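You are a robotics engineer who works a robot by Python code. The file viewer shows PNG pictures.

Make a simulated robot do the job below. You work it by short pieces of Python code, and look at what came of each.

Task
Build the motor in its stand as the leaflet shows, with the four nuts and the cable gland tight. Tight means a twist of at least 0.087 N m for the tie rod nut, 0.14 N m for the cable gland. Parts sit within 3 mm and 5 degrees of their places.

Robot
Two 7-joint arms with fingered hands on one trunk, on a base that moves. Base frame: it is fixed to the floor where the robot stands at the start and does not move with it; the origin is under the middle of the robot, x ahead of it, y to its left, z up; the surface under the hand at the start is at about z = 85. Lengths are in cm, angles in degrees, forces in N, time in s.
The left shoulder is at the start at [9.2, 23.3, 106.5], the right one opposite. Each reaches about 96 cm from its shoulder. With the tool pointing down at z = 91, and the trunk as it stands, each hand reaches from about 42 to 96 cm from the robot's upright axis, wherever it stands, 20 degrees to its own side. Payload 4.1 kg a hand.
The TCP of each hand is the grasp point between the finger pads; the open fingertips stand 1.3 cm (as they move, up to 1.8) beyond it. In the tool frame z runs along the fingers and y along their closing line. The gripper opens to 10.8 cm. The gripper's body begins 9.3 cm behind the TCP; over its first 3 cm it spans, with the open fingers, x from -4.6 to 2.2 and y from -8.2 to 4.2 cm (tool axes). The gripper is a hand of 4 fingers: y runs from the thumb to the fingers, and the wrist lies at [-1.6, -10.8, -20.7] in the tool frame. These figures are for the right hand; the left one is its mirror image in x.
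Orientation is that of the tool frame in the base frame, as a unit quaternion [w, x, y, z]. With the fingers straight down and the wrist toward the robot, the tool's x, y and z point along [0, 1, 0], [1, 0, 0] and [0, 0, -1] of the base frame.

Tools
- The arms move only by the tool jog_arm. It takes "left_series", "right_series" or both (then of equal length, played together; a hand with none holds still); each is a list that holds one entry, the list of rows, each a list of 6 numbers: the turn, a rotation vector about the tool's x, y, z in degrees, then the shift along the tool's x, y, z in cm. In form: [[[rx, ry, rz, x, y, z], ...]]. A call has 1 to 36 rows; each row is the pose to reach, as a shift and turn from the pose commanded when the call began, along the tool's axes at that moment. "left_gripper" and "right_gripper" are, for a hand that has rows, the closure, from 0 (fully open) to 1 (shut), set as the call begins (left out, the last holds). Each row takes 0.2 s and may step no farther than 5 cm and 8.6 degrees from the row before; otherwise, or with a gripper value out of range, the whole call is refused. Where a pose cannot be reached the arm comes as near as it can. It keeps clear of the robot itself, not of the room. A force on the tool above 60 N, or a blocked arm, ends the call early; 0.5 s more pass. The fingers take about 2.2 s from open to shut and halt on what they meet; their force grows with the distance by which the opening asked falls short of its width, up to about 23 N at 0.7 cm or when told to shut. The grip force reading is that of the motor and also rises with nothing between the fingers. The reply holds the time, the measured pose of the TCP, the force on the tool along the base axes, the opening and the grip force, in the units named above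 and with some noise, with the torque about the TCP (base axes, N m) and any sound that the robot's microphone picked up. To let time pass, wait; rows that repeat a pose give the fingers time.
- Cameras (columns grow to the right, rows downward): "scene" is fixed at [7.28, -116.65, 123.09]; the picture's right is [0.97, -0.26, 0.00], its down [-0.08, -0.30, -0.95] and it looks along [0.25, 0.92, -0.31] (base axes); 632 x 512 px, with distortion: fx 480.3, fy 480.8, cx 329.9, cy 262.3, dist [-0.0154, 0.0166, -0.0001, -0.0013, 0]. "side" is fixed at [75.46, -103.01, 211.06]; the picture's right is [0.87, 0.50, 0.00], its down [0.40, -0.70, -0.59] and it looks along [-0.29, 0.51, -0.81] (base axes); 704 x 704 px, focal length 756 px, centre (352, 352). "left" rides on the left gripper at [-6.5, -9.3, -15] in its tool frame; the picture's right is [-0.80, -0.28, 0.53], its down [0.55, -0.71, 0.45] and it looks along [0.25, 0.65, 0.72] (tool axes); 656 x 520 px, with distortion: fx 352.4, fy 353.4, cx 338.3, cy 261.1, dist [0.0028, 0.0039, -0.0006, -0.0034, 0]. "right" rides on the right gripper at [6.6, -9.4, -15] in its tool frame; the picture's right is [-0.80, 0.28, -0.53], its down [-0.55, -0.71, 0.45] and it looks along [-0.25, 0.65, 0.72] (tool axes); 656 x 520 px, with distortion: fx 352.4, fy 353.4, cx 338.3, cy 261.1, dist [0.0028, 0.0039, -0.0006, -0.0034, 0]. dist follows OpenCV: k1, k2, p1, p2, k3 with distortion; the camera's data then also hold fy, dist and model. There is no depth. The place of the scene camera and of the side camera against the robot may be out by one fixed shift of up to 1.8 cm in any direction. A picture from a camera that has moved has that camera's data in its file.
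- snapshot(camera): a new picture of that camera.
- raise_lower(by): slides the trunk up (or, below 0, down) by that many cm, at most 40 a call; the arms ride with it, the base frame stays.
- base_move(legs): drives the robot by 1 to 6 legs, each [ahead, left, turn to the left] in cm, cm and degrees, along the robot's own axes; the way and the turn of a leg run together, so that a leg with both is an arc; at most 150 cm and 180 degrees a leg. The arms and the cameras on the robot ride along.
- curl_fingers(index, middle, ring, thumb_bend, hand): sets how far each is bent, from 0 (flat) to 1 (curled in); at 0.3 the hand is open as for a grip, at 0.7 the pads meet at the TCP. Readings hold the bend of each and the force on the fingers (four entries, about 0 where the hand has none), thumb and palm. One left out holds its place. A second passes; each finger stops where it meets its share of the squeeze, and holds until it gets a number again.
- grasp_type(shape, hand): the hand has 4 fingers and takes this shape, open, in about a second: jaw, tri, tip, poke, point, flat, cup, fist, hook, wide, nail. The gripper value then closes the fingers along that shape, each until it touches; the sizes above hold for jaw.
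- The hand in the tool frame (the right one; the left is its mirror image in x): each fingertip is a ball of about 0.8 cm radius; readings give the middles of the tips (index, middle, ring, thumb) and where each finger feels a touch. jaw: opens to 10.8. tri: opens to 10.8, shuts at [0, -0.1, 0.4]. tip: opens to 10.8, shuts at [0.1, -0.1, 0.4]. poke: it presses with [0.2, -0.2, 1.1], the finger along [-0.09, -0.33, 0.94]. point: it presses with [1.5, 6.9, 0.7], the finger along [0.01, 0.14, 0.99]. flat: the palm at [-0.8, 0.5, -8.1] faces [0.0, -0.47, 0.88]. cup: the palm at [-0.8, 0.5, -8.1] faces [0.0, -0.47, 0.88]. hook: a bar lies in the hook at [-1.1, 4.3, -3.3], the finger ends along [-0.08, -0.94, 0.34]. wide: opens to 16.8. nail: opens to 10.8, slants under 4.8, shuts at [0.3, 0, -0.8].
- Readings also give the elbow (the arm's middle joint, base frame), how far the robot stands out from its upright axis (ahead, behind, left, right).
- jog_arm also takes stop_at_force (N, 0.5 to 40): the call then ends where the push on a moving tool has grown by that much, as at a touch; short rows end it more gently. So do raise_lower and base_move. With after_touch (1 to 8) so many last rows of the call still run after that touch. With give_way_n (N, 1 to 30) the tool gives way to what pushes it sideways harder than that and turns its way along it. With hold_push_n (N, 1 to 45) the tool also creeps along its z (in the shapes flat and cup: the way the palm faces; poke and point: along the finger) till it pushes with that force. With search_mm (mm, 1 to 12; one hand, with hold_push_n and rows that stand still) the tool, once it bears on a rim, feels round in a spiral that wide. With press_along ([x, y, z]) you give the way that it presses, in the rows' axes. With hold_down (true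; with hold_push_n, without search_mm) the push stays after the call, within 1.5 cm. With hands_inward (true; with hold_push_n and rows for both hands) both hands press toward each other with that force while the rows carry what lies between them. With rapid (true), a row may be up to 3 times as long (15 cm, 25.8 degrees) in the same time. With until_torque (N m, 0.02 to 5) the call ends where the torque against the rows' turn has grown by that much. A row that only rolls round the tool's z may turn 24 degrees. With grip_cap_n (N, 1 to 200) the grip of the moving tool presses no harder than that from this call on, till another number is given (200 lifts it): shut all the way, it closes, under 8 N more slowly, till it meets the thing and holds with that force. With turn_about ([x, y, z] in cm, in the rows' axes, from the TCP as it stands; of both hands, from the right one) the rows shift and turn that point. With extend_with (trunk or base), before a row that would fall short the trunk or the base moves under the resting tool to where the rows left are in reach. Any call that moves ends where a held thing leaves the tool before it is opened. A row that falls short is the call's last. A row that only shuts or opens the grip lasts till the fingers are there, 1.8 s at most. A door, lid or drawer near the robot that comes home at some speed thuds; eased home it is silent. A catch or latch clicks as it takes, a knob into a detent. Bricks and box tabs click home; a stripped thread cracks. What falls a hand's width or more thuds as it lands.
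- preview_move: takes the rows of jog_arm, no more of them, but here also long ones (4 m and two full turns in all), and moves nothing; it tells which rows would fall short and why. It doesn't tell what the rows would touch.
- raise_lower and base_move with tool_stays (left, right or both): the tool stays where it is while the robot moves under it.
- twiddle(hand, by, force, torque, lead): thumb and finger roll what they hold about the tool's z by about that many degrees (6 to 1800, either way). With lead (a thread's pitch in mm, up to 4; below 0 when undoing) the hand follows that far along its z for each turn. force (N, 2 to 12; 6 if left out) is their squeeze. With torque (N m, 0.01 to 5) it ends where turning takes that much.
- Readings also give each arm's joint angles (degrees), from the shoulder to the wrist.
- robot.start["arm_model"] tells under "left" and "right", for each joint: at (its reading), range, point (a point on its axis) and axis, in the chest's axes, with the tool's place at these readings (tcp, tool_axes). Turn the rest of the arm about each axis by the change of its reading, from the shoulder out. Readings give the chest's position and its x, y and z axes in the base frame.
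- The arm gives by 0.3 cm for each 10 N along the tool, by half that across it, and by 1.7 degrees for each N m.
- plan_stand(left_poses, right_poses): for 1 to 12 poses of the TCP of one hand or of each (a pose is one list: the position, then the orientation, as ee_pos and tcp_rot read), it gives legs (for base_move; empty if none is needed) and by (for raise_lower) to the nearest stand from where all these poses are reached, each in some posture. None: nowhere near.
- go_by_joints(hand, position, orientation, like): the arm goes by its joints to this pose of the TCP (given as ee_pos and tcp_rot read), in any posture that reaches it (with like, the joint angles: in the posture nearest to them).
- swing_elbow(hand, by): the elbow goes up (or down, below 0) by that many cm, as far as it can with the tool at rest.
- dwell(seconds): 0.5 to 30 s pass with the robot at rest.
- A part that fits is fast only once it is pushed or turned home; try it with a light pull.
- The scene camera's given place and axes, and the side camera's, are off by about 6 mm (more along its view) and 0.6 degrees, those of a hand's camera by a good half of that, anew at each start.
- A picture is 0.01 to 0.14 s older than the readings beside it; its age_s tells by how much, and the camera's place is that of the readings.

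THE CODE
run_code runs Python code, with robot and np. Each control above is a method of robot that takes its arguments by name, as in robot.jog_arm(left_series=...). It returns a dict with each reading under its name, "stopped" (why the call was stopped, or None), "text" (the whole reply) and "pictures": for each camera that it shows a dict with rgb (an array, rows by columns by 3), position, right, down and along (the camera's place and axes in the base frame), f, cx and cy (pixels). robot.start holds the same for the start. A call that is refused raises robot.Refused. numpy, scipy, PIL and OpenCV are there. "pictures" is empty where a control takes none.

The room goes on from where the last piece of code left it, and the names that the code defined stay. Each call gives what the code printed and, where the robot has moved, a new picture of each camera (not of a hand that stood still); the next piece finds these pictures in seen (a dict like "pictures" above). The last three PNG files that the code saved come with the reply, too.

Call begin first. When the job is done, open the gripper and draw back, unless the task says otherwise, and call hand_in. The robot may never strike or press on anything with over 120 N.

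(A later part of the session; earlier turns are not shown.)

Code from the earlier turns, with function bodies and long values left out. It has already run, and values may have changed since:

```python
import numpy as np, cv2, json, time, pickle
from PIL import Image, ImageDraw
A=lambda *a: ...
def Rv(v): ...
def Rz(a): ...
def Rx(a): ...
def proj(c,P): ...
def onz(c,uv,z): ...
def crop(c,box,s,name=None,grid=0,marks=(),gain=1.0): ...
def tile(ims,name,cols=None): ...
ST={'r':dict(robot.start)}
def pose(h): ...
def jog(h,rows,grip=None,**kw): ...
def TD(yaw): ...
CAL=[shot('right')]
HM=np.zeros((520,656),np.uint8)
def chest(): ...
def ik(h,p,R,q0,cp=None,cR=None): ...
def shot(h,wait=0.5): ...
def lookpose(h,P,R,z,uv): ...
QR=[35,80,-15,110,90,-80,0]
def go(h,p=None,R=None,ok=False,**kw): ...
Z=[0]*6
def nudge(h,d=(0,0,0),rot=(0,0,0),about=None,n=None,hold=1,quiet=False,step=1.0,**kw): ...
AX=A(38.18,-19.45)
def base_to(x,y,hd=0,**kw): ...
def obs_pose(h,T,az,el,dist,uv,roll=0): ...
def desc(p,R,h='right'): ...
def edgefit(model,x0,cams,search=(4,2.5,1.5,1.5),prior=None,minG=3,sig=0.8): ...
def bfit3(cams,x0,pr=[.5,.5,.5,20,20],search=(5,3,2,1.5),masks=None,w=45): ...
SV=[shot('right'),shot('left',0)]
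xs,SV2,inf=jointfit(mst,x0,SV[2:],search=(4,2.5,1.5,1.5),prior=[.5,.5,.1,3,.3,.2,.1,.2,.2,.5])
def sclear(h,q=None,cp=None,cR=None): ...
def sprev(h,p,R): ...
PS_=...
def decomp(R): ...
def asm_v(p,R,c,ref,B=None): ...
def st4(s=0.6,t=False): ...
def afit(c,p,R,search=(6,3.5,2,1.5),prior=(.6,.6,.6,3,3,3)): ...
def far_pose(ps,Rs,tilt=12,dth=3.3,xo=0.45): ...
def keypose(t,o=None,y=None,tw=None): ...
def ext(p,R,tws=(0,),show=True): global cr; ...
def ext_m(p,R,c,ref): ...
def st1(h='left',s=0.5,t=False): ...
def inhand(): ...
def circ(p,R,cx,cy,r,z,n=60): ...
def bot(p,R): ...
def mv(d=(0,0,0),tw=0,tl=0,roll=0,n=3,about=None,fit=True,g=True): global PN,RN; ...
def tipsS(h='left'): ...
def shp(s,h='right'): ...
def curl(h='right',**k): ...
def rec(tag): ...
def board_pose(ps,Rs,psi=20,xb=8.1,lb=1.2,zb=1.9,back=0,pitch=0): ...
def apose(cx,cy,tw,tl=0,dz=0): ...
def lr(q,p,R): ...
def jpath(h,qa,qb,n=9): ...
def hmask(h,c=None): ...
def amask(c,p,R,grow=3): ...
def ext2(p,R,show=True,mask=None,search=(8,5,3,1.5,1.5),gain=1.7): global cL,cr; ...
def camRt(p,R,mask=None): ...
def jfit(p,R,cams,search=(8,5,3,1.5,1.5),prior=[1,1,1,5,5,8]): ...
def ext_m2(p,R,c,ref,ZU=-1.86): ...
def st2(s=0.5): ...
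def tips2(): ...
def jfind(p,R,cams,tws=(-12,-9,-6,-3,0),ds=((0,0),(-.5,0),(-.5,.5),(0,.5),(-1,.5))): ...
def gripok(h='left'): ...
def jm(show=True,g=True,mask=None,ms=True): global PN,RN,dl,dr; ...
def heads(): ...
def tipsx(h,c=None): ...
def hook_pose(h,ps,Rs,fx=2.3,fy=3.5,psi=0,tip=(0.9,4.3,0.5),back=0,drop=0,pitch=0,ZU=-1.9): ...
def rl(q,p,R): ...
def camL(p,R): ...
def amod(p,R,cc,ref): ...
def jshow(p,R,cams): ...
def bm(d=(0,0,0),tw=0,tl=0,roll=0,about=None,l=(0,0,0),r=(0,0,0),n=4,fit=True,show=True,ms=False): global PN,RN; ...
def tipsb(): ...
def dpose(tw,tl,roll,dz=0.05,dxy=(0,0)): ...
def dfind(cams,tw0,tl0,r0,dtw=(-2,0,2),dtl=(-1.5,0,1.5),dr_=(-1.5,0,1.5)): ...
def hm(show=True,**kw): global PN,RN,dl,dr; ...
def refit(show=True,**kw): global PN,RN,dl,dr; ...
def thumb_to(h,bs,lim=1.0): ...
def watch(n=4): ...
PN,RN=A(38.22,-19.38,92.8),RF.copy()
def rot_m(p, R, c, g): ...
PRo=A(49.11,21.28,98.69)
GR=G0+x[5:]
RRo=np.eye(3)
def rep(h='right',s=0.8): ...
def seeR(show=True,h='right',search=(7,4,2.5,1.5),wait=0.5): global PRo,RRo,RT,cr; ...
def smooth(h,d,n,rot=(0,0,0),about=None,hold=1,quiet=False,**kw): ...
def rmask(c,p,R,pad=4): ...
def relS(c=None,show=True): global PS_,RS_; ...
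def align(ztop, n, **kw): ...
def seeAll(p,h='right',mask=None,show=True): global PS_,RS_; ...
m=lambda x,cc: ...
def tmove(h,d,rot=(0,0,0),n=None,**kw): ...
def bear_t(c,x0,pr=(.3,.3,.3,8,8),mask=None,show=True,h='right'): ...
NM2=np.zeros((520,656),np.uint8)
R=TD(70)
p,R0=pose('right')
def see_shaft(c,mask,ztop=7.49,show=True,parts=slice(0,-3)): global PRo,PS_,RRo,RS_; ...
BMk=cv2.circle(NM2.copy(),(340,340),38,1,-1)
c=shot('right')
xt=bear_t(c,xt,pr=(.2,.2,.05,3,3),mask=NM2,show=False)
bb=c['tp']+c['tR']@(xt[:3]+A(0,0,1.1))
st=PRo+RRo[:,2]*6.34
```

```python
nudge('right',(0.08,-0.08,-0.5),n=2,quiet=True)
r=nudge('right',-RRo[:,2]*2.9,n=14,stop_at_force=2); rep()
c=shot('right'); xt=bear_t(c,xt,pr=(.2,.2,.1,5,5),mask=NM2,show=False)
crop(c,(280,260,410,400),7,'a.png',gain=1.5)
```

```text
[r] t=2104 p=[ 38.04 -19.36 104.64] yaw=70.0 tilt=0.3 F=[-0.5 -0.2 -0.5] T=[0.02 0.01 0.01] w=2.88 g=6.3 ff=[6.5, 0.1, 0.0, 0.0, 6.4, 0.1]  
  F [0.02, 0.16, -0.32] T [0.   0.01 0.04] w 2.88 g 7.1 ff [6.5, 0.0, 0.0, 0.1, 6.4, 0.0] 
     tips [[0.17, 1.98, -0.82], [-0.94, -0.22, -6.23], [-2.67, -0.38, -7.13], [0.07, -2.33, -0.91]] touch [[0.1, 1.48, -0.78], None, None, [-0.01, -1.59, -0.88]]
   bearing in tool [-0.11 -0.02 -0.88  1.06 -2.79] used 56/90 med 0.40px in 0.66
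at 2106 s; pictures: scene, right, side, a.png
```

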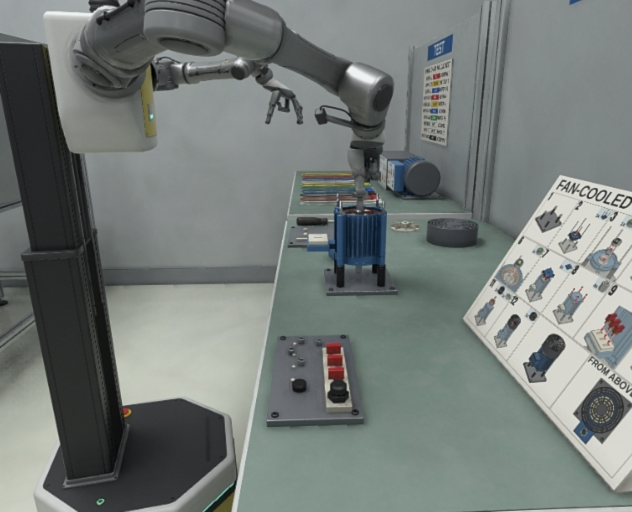

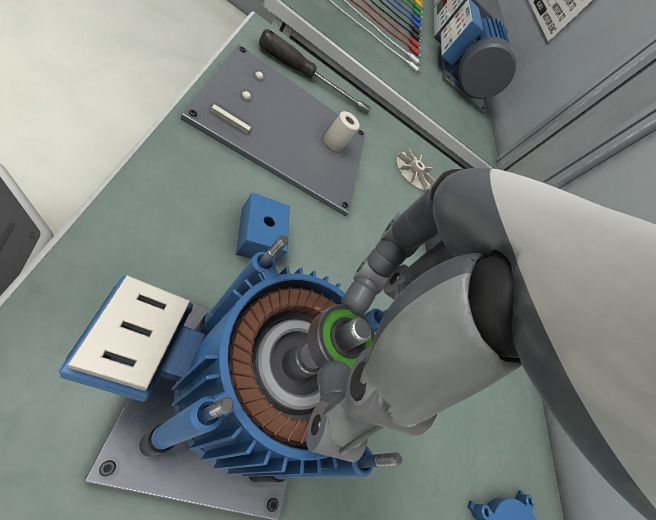

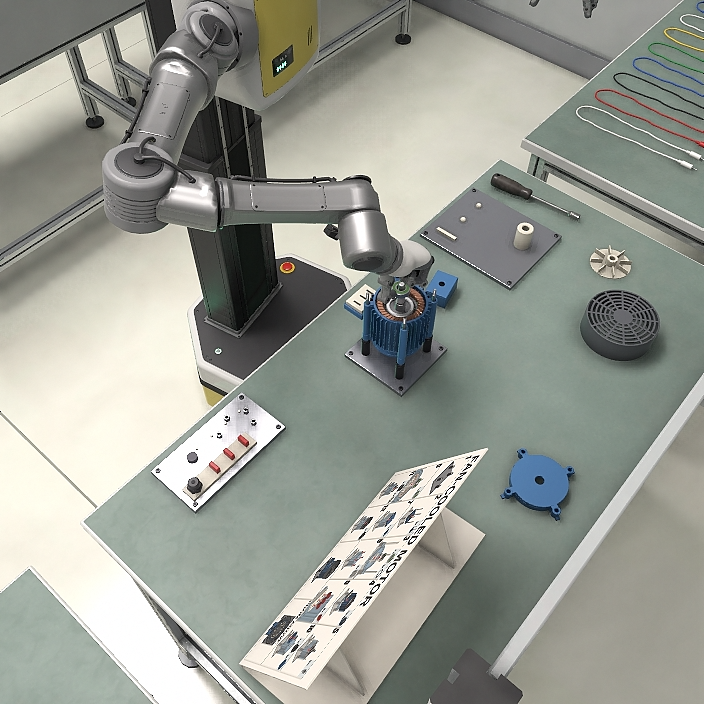

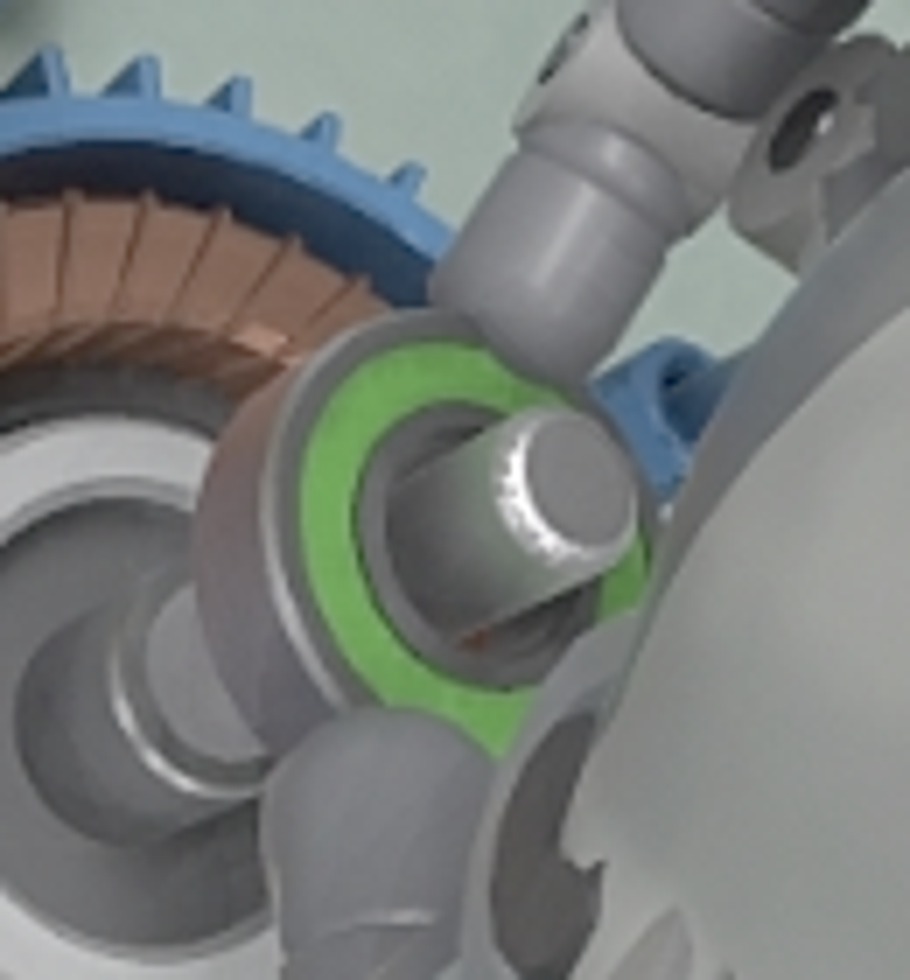

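```python
tmove('right',(0.05,0.03,0),quiet=True)
r=nudge('right',-RRo[:,2]*2.9,n=20,stop_at_force=2.5); rep()
c=shot('right'); xt=bear_t(c,xt,pr=(.2,.2,.1,5,5),mask=NM2,show=False); print('bearing top',c['tp']+c['tR']@xt[:3])
crop(c,(280,260,410,400),7,'a.png',gain=1.5)
```

```text
[r] t=2110 p=[ 38.24 -19.29 102.85] yaw=70.0 tilt=0.3 F=[ 1.9  1.8 -0.2] T=[-0.04  0.06 -0.03] w=2.89 g=7.2 ff=[6.8, 1.3, 0.0, 0.1, 5.6, 0.0] STOP:stopped in row 14 (right hand): the force on the tool changed by as much as was asked 
  F [1.3, 1.43, 0.29] T [-0.02 -0.01  0.  ] w 2.77 g 6.5 ff [5.7, 1.1, 0.1, 0.0, 5.0, 0.0] 
     tips [[0.17, 2.1, -0.69], [-1.02, -0.25, -6.4], [-2.67, -0.38, -7.13], [0.07, -2.33, -0.91]] touch [[0.11, 1.6, -0.69], [-0.45, 0.1, -3.59], None, [-0.03, -1.75, -0.92]]
   bearing in tool [-0.1   0.02 -0.87  2.57 -2.48] used 60/90 med 0.32px in 0.75
bearing top [ 38.24 -19.33 103.83]
at 2111 s; pictures: scene, right, side, a.png
```

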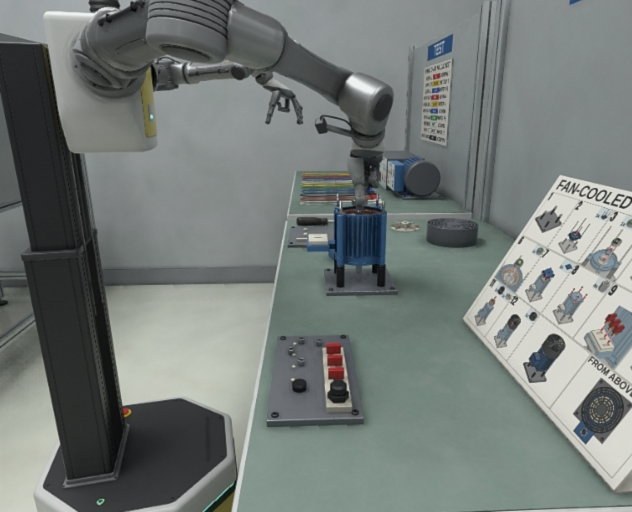

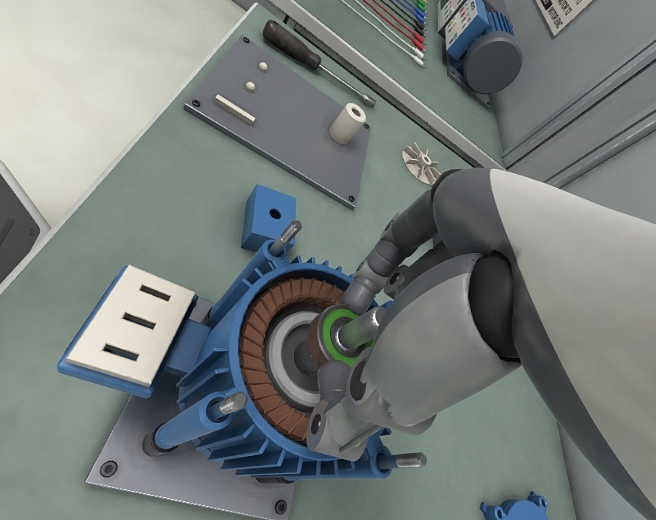

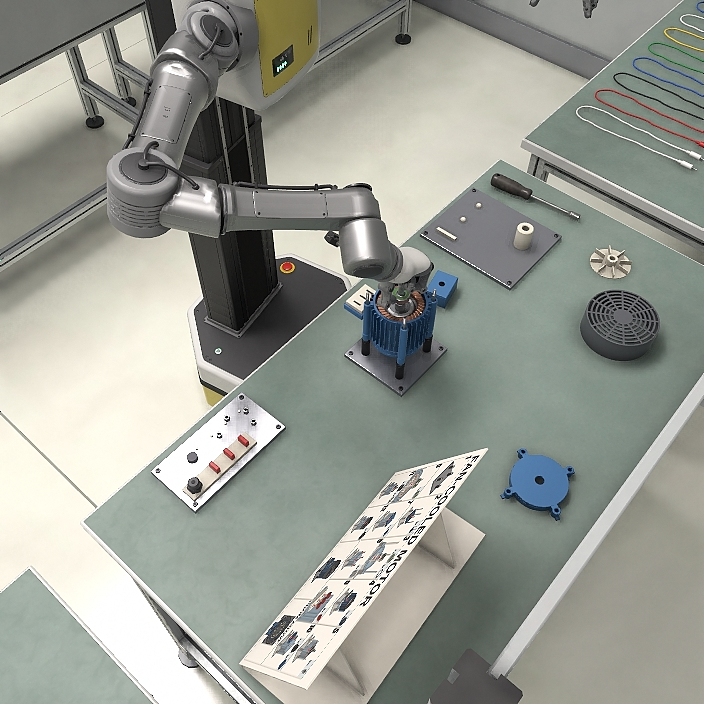

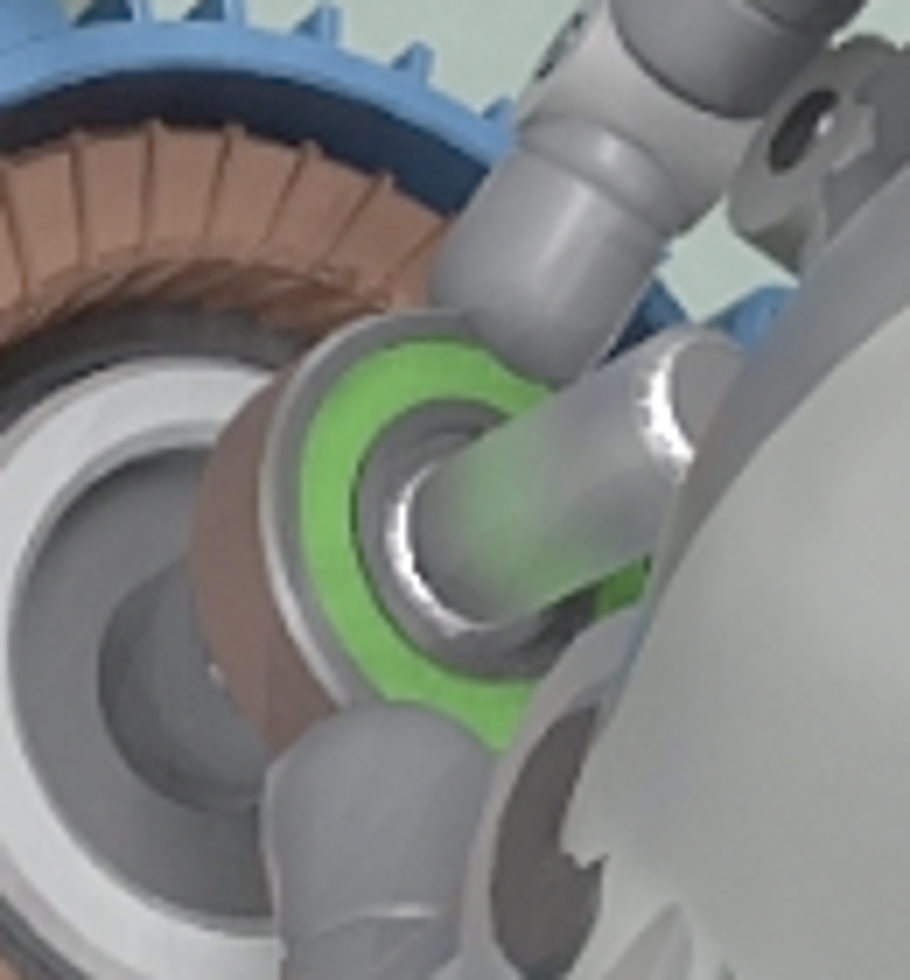

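```python
r=nudge('right',(0,0,-0.85),n=8,stop_at_force=5); rep()
jog('right',[Z]*4,grip=0.58); rep()
r=nudge('right',(0,0,7),n=8)
p,R=obs_pose('right',A(*AX,102),235,48,22,(200,330)); desc(p,R); go('right',p,R,grip=0.0)
c=shot('right'); BM2=cv2.circle(HM.copy(),tuple(int(v) for v in proj(c,A(*AX,102.5))),36,1,-1)
see_shaft(c,BM2,show=False)
xb=bfit3([c],A(*(PRo+RRo[:,2]*2.6),0,0),pr=[.1,.1,.5,5,5],w=75); print('bearing top in stator frame',((xb[:3]-PS_)@RS_).round(2))
```

```text
[r] t=2112 p=[ 38.24 -19.15 102.71] yaw=70.0 tilt=0.3 F=[ 3.  -0.3  2.1] T=[ 0.01  0.1  -0.01] w=2.73 g=7.5 ff=[5.7, 3.7, 0.1, 0.0, 5.5, 0.1] STOP:stopped in row 6 (right hand): the force on the tool changed by as much as was asked 
  F [2.99, 0.3, 1.86] T [0.   0.13 0.03] w 2.76 g 7.1 ff [6.6, 3.6, 0.0, 0.1, 6.3, 0.0] 
     tips [[0.21, 2.0, -0.68], [-1.02, -0.25, -6.4], [-2.67, -0.38, -7.13], [0.07, -2.33, -0.91]] touch [[0.14, 1.6, -0.82], [-0.45, 0.1, -3.77], None, [0.05, -1.71, -0.9]]
  F [3.1, -0.17, -0.48] T [ 0.    0.15 -0.01] w 4.57 g 0.2 ff [0.0, 2.3, 0.0, 0.0, 0.1, 0.0] 
     tips [[0.03, 3.05, -0.73], [-0.82, -0.36, -5.2], [-2.74, -0.8, -5.99], [-0.18, -3.18, -0.92]] touch [None, [-0.56, 0.02, -3.8], None, None]
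[r] t=2118 p=[ 38.08 -19.2  109.65] yaw=70.0 tilt=0.4 F=[ 0.2 -0.5 -0.2] T=[ 0.    0.01 -0.02] w=4.57 g=0.1 ff=[0.0, 0.0, 0.0, 0.0, 0.1, 0.1]  
  tcp [ 42.36 -23.62 107.6 ] yaw 58 tilt 20 wrist [ 34.66 -39.11 123.36] cam [ 29.74 -31.51 118.35]
[r] t=2120 p=[ 42.4  -23.81 107.64] yaw=58.3 tilt=20.4 F=[-0.4  0.7 -0.6] T=[0.02 0.   0.05] w=10.44 g=0.1 ff=[0.0, 0.0, 0.0, 0.1, 0.0, 0.1]  
   stator [ 38.2  -19.33  92.85] [-0.1 -0.1] used 227/412 med 0.26px in 0.85
   rotor [ 0.19  0.2  -0.05] used 51/102 med 0.26px in 0.71 shaft top [ 38.22 -19.42 106.62]
bearing [ 38.25 -19.38 102.78   0.37   0.28] used 76/90 med 0.27px in 0.88 tilt 0.5 high side az 127
bearing top in stator frame [-0.07  0.01  9.93]
at 2120 s; pictures: scene, right, side, a.png
```

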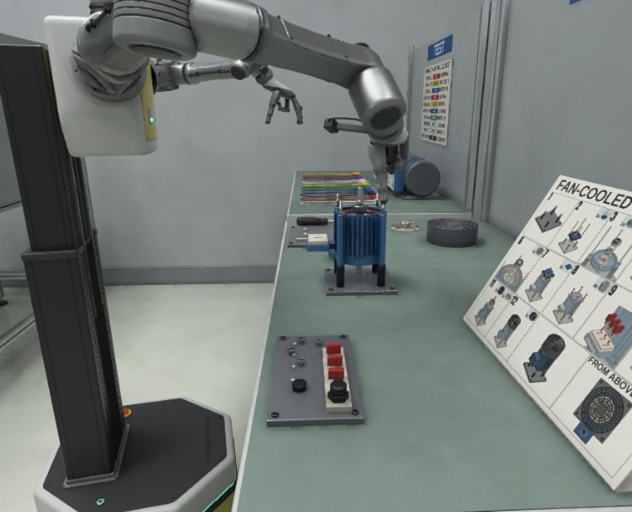

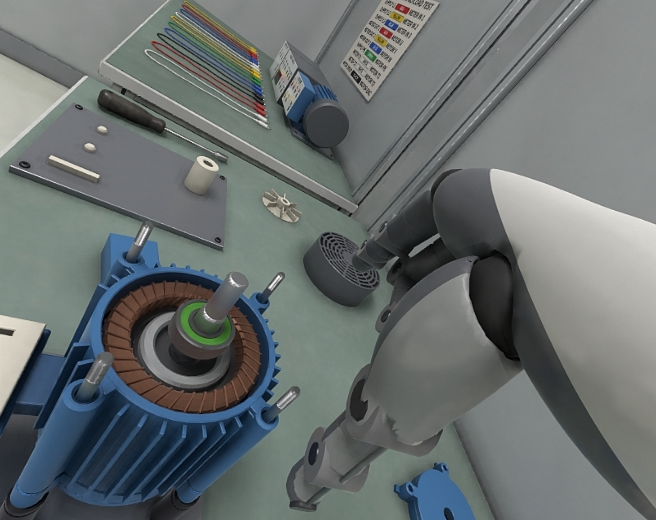

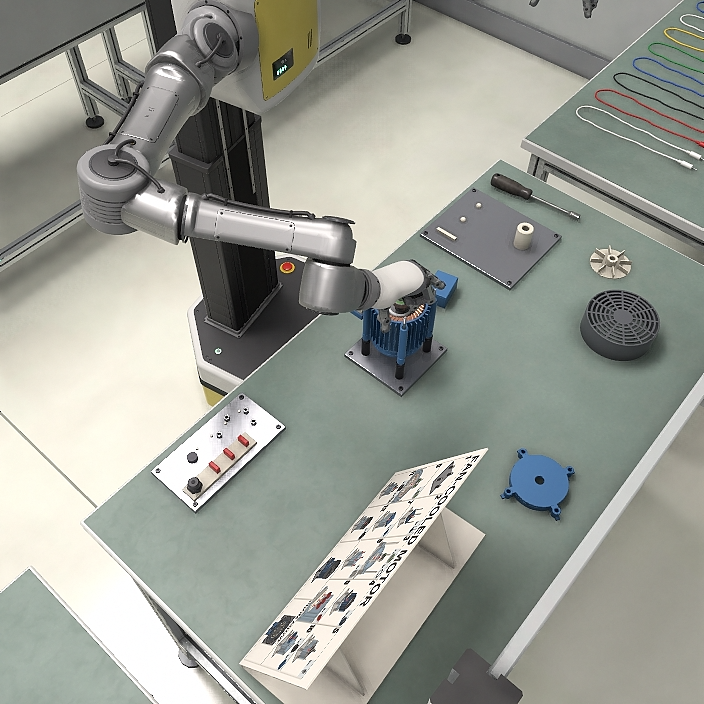

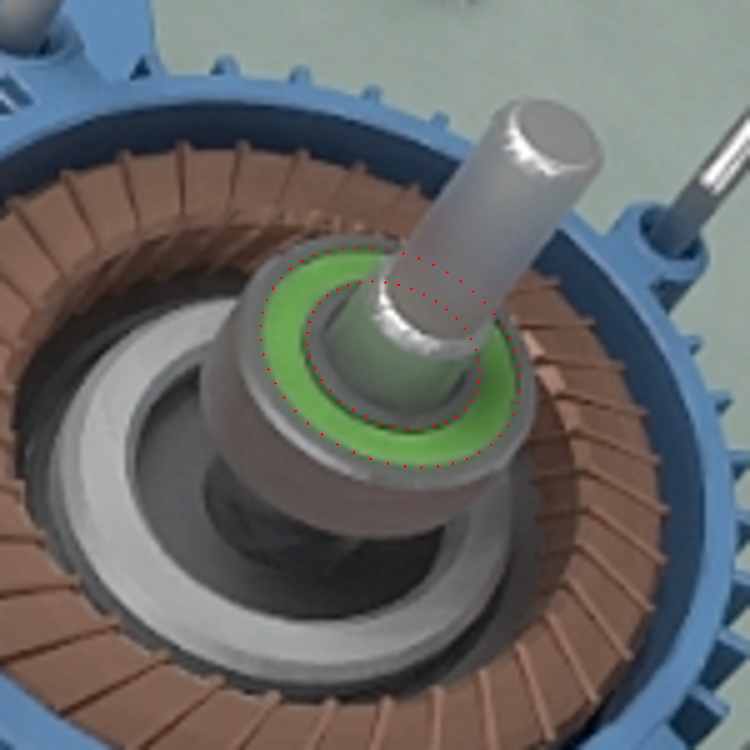

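```python
print(len(CAL),[type(c) for c in CAL][:2]); 
O=A(50.9,-44.2,85.1); U=A(45.3-50.9,-85.8+44.2,0); V=A(66.2-52.07,-47+44.41,112.1-87.18)
U/=np.linalg.norm(U); V/=np.linalg.norm(V)
def leafview(c,u0,u1,v0,v1,s):
    us=np.arange(u0,u1,1/s); vs=np.arange(v1,v0,-1/s); X,Y=np.meshgrid(us,vs); P=O+X[...,None]*U+Y[...,None]*V
    uv=proj(c,P.reshape(-1,3)).reshape(len(vs),len(us),2).astype(np.float32)
    return Image.fromarray(cv2.remap(c['rgb'],uv[...,0],uv[...,1],cv2.INTER_CUBIC))
tile([leafview(c,-1,43,-1,33,12) for c in CAL],'a.png',3)
```

```text
9 [<class 'dict'>, <class 'dict'>]
at 2120 s; pictures: a.png
```

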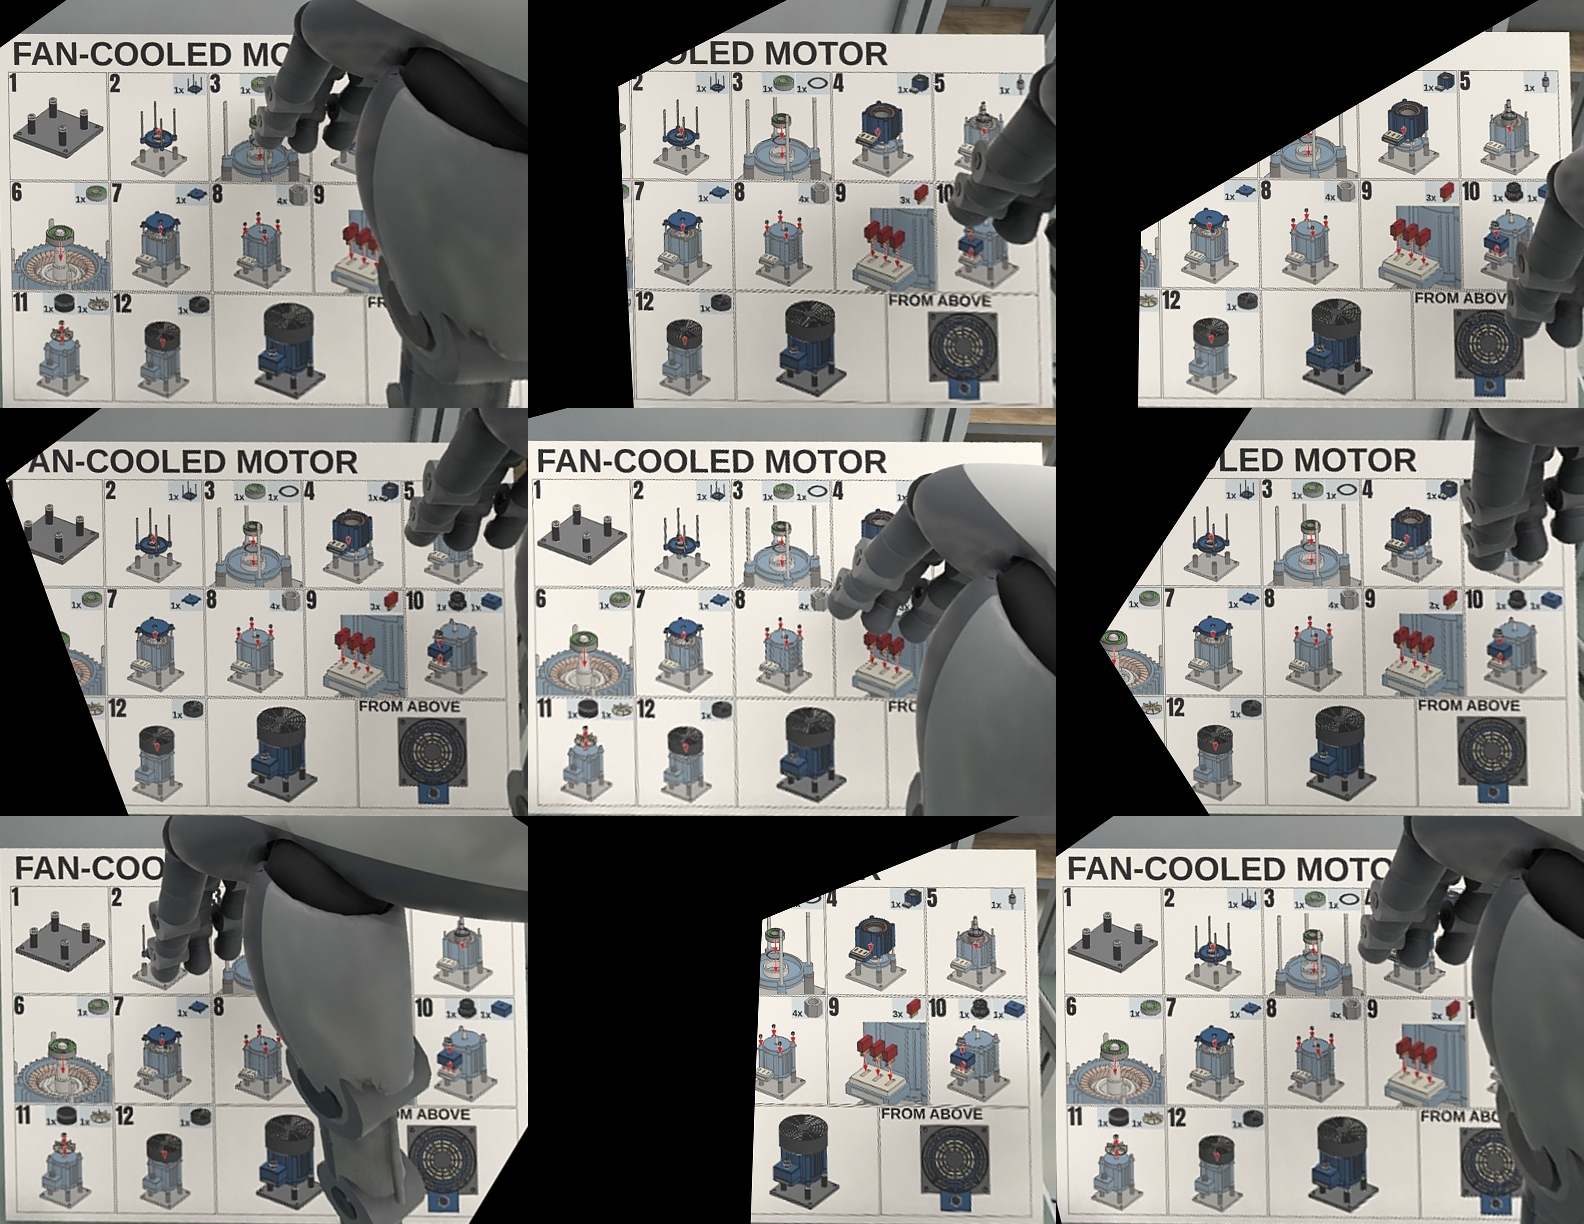

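```python
def trybase(h,b,poses,dz=0,q0=None):
    cp,cR=chest(); b0=ST['r']['robot x, y, heading']
    Q=Rz(b[2]-b0[2]); cp2=A(b[0],b[1],0)+Q@(cp-A(b0[0],b0[1],0))+A(0,0,dz); cR2=Q@cR
    for p,R in poses:
        q,e=ik(h,p,R,A(QR) if q0 is None else A(q0),cp2,cR2); print('  ',b,dz,A(p).round(),'q',q.round(),'e%.1f'%e,sclear(h,q,cp2,cR2))
print(ST['r']['stands out'],ST['r']['chest position'])
for b in ((-5,-12,0),(-10,-10,0),(-10,-18,0)):
    trybase('right',b,[(A(74,-31,86.5),TD(0)),(A(74,-31,110),TD(0)),(A(38.2,-19.4,103),TD(30)),(A(38.2,-19.4,110),TD(30))],dz=-4)
ims=[]
for c in (list(SV) if isinstance(SV,(list,tuple)) else [SV])+(list(SV2) if isinstance(SV2,(list,tuple)) else [SV2]):
    u=proj(c,A(74,-31,86))
    if 0<u[0]<656 and 0<u[1]<520: ims.append(crop(c,(u[0]-70,u[1]-70,u[0]+70,u[1]+70),4,gain=1.4))
print(len(ims)); tile(ims[:6],'a.png',3)
```

```text
[65.0, 28.9, 69.3, 67.4] [-17.58, 14.18, 131.02]
   (-5, -12, 0) -4 [ 74. -31.  86.] q [ 47.  29. -47.  74.  27. -63.  47.] e0.0 {'rotor': 47.6, 'rods': 9.4, 'leaf': 8.3, 'lid': 28.6, 'bench': 11.6}
   (-5, -12, 0) -4 [ 74. -31. 110.] q [ 64.  40. -45.  88.  44. -83.  50.] e0.0 {'rotor': 57.9, 'rods': 20.3, 'leaf': 15.3, 'lid': 44.0, 'bench': 23.9}
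   (-5, -12, 0) -4 [ 38. -19. 103.] q [  29.   19.  -37.  141.   25. -112.   36.] e4.7 {'rotor': 48.9, 'rods': 6.8, 'leaf': 21.6, 'lid': 29.9, 'bench': 2.7}
   (-5, -12, 0) -4 [ 38. -19. 110.] q [  49.   31.  -36.  141.   52. -112.   55.] e6.3 {'rotor': 52.9, 'rods': 13.9, 'leaf': 19.1, 'lid': 37.3, 'bench': 13.8}
   (-10, -10, 0) -4 [ 74. -31.  86.] q [ 53.  25. -46.  57.  32. -56.  40.] e0.0 {'rotor': 47.2, 'rods': 7.0, 'leaf': 8.1, 'lid': 28.6, 'bench': 13.4}
   (-10, -10, 0) -4 [ 74. -31. 110.] q [ 68.  37. -45.  74.  46. -77.  42.] e0.0 {'rotor': 57.7, 'rods': 19.0, 'leaf': 15.9, 'lid': 43.5, 'bench': 25.4}
   (-10, -10, 0) -4 [ 38. -19. 103.] q [  29.   21.  -30.  141.   29. -112.   32.] e1.0 {'rotor': 51.5, 'rods': 9.6, 'leaf': 26.5, 'lid': 31.9, 'bench': 3.4}
   (-10, -10, 0) -4 [ 38. -19. 110.] q [  44.   31.  -30.  141.   48. -112.   47.] e2.6 {'rotor': 54.8, 'rods': 13.5, 'leaf': 24.3, 'lid': 37.9, 'bench': 11.7}
   (-10, -18, 0) -4 [ 74. -31.  86.] q [ 56.  19. -50.  54.  29. -57.  46.] e0.0 {'rotor': 47.5, 'rods': 8.5, 'leaf': 8.3, 'lid': 28.6, 'bench': 13.4}
   (-10, -18, 0) -4 [ 74. -31. 110.] q [ 71.  30. -49.  71.  43. -79.  47.] e0.0 {'rotor': 57.8, 'rods': 20.3, 'leaf': 15.9, 'lid': 44.1, 'bench': 25.8}
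   (-10, -18, 0) -4 [ 38. -19. 103.] q [  39.   21.  -46.  138.   27. -109.   47.] e0.0 {'rotor': 52.1, 'rods': 10.4, 'leaf': 23.0, 'lid': 32.3, 'bench': 6.4}
   (-10, -18, 0) -4 [ 38. -19. 110.] q [  52.   27.  -43.  141.   42. -112.   59.] e0.2 {'rotor': 55.8, 'rods': 15.8, 'leaf': 22.2, 'lid': 38.2, 'bench': 13.7}
10
at 2120 s; pictures: a.png
```

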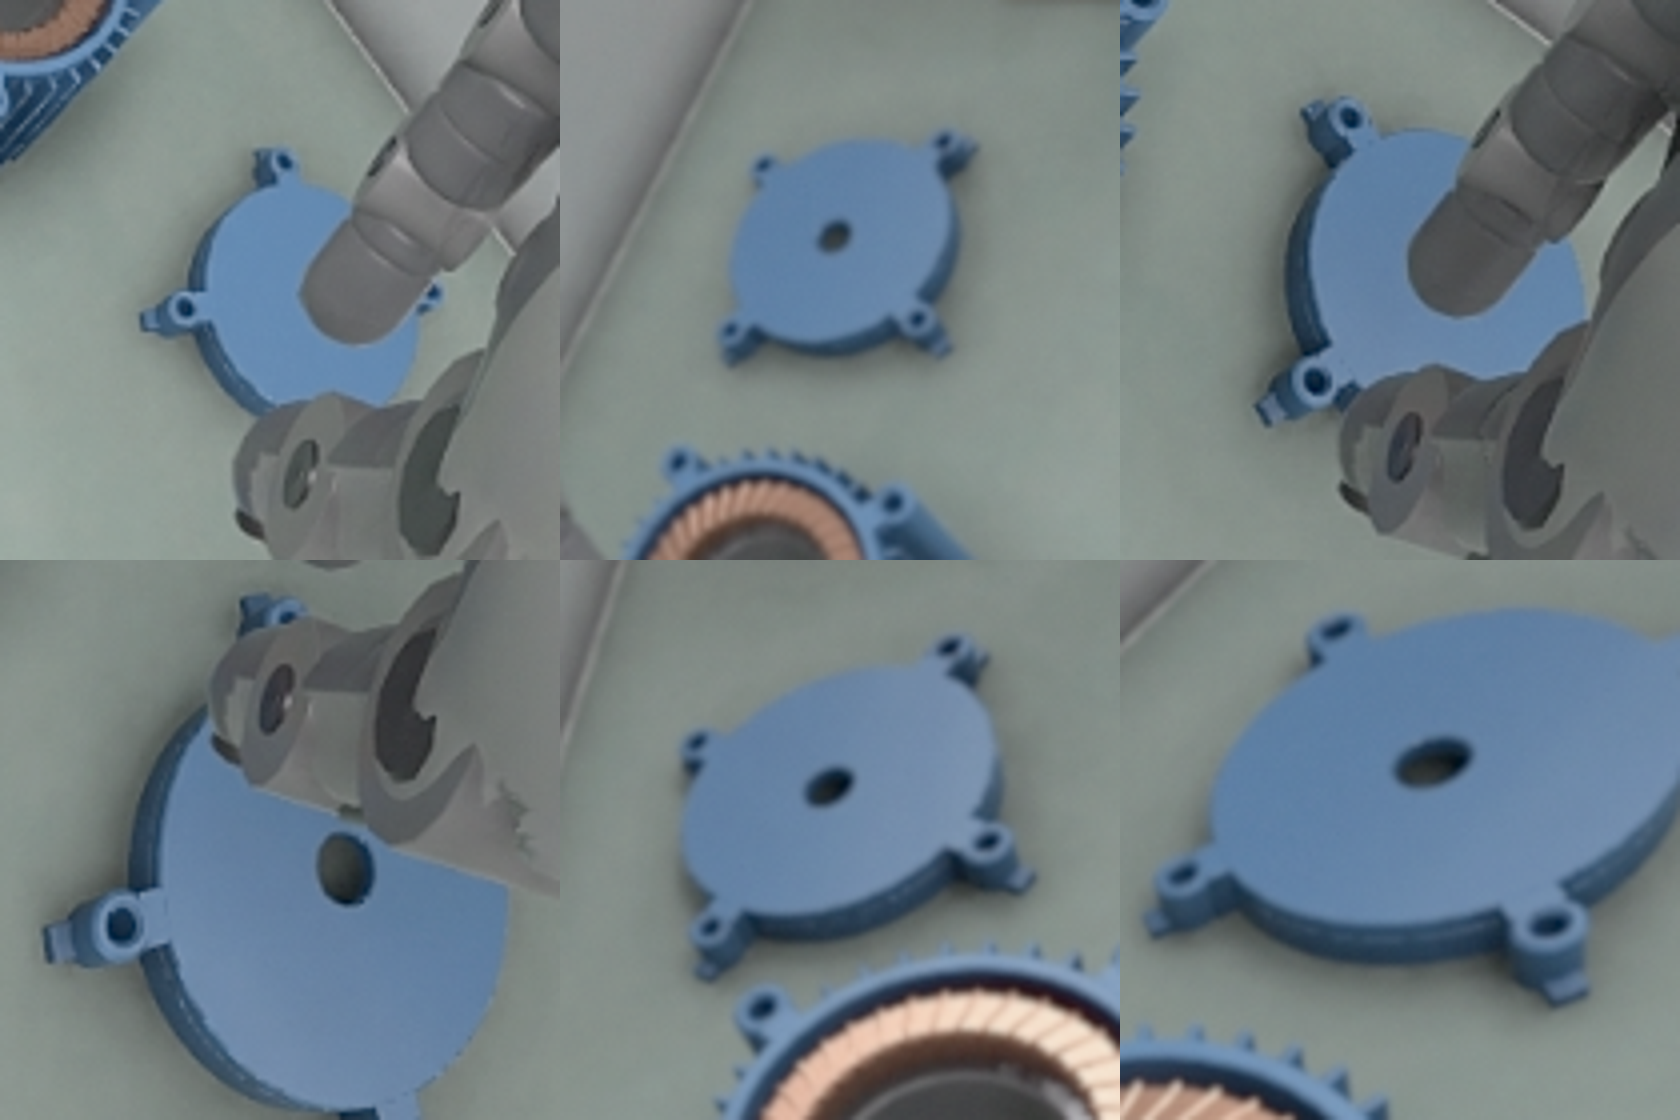

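```python
go('right',A(44,-20,116),TD(45)); go('right',A(52,2,116),TD(0)); shp('wide')
base_to(-8,-14,0); print(sclear('right'),pose('right')[0])
V_=[]
for yaw,z,uv in ((0,102,(190,300)),(-35,100,(200,330))):
    R=TD(yaw); p=lookpose('right',A(74,-31,87),R,z,uv); desc(p,R); sprev('right',p,R)
```

```text
[r] t=2122 p=[ 43.91 -19.93 116.06] yaw=45.1 tilt=0.3 F=[-1.   0.  -0.6] T=[ 0.    0.02 -0.01] w=10.52 g=0.1 ff=[0.0, 0.0, 0.1, 0.0, 0.0, 0.1]  
[r] t=2124 p=[ 52.08   1.78 116.12] yaw=0.1 tilt=0.2 F=[ 0.3  0.2 -0.6] T=[-0.01 -0.03 -0.01] w=10.52 g=0.1 ff=[0.1, 0.1, 0.1, 0.0, 0.0, 0.0]  
base [-8.06, -13.71, -0.2] None 
{'rotor': 59.5, 'rods': 23.8, 'leaf': 26.3, 'lid': 45.1, 'bench': 40.3} [ 62.02 -26.65 115.97]
  tcp [ 69.07 -38.41 102.  ] yaw 0 tilt 0 wrist [ 58.27 -40.01 122.7 ] cam [ 60.2  -31.82 116.66]
   right q [ 69.  55. -79.  92.  48. -55.  67.] e0.00 {'rotor': 60.7, 'rods': 17.9, 'leaf': 6.1, 'lid': 41.6, 'bench': 28.9}
  tcp [ 69.   -34.15 100.  ] yaw -35 tilt 0 wrist [ 59.23 -29.26 120.7 ] cam [ 65.51 -23.67 114.66]
   right q [ 71.  42. -81.  87.  44. -80. 103.] e0.00 {'rotor': 50.9, 'rods': 13.0, 'leaf': 12.6, 'lid': 33.6, 'bench': 26.9}
at 2128 s; pictures: scene, right, left, side
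```

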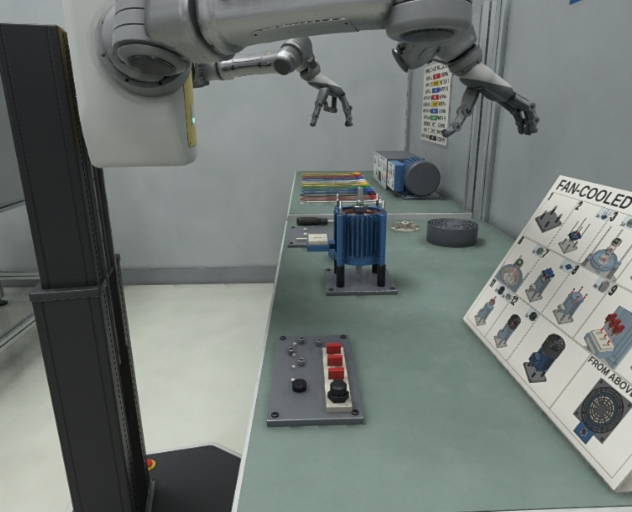

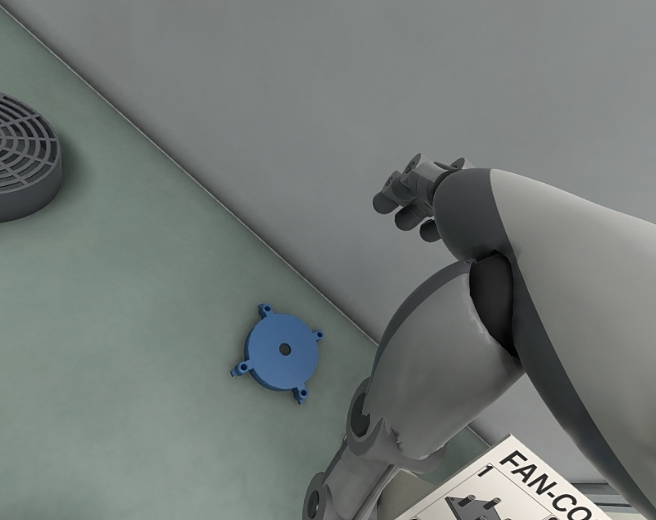

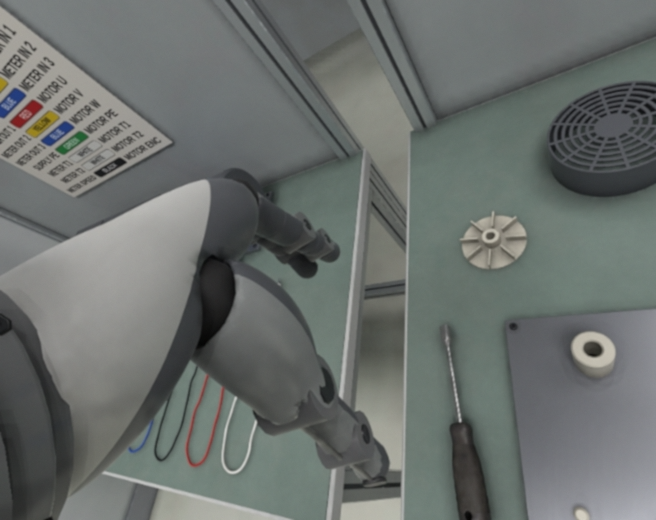

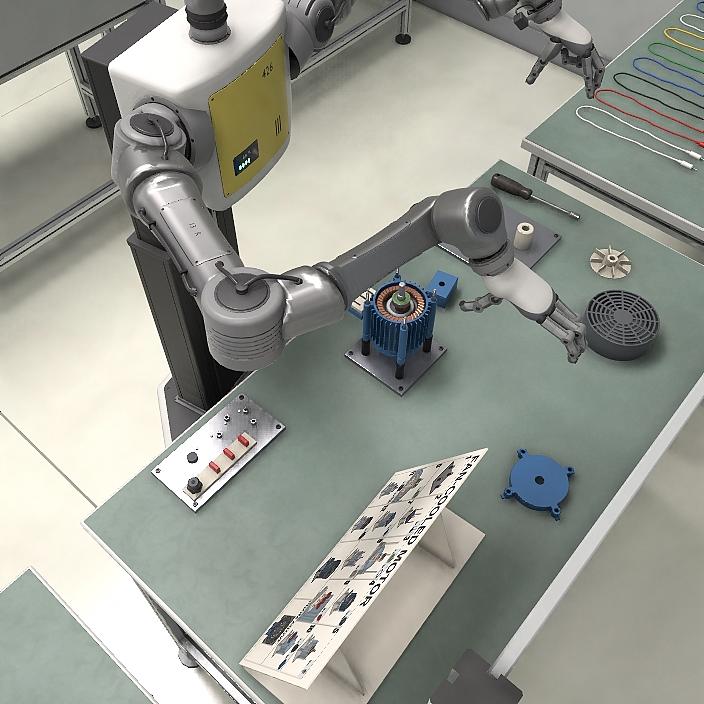

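```python
s0=shot('right')
print([onz(s0,u,87.0).round(2) for u in ((285,349),(265,308),(319,335),(302,393),(243,367))])
C0=onz(s0,(285,349),87.0)
R=TD(-40); p=lookpose('right',C0,R,98,(200,330)); desc(p,R); sprev('right',p,R)
go('right',p,R,via=[(A(66,-27,112),TD(-20))],grip=0.2); s1=shot('right'); print(sclear('right'))
R=TD(-25)@Rx(-15); p=lookpose('right',C0,R,94,(210,250)); desc(p,R); sprev('right',p,R)
ims=[]
u=proj(s1,C0); crop(s1,(u[0]-130,u[1]-130,u[0]+130,u[1]+130),4,'a.png',gain=1.4,grid=20)
```

```text
[array([ 74.08, -32.51,  87.  ]), array([ 77.88, -27.47,  87.  ]), array([ 78.64, -36.46,  87.  ]), array([ 69.92, -37.07,  87.  ]), array([ 69.25, -28.45,  87.  ])]
  tcp [ 69.39 -35.8   98.  ] yaw -40 tilt 0 wrist [ 60.08 -30.08 118.7 ] cam [ 66.82 -25.05 112.66]
   right q [ 70.  41. -82.  83.  44. -80. 106.] e0.00 {'rotor': 50.7, 'rods': 12.6, 'leaf': 11.1, 'lid': 32.9, 'bench': 24.9}
[r] t=2131 p=[ 69.44 -35.89  97.99] yaw=-39.8 tilt=0.1 F=[0.6 0.4 0.7] T=[ 0.01  0.   -0.01] w=13.2 g=0.1 ff=[0.1, 0.0, 0.1, 0.0, 0.0, 0.0]  
{'rotor': 50.7, 'rods': 12.6, 'leaf': 11.3, 'lid': 33.0, 'bench': 25.2}
  tcp [ 63.02 -36.37  94.  ] yaw -25 tilt 15 wrist [ 48.04 -31.15 111.2 ] cam [ 54.6  -25.18 105.87]
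   right q [ 62.  49. -91. 102.  15. -78. 115.] e0.00 {'rotor': 51.6, 'rods': 3.6, 'leaf': 12.3, 'lid': 28.6, 'bench': 16.8}
at 2131 s; pictures: scene, right, side, a.png
```

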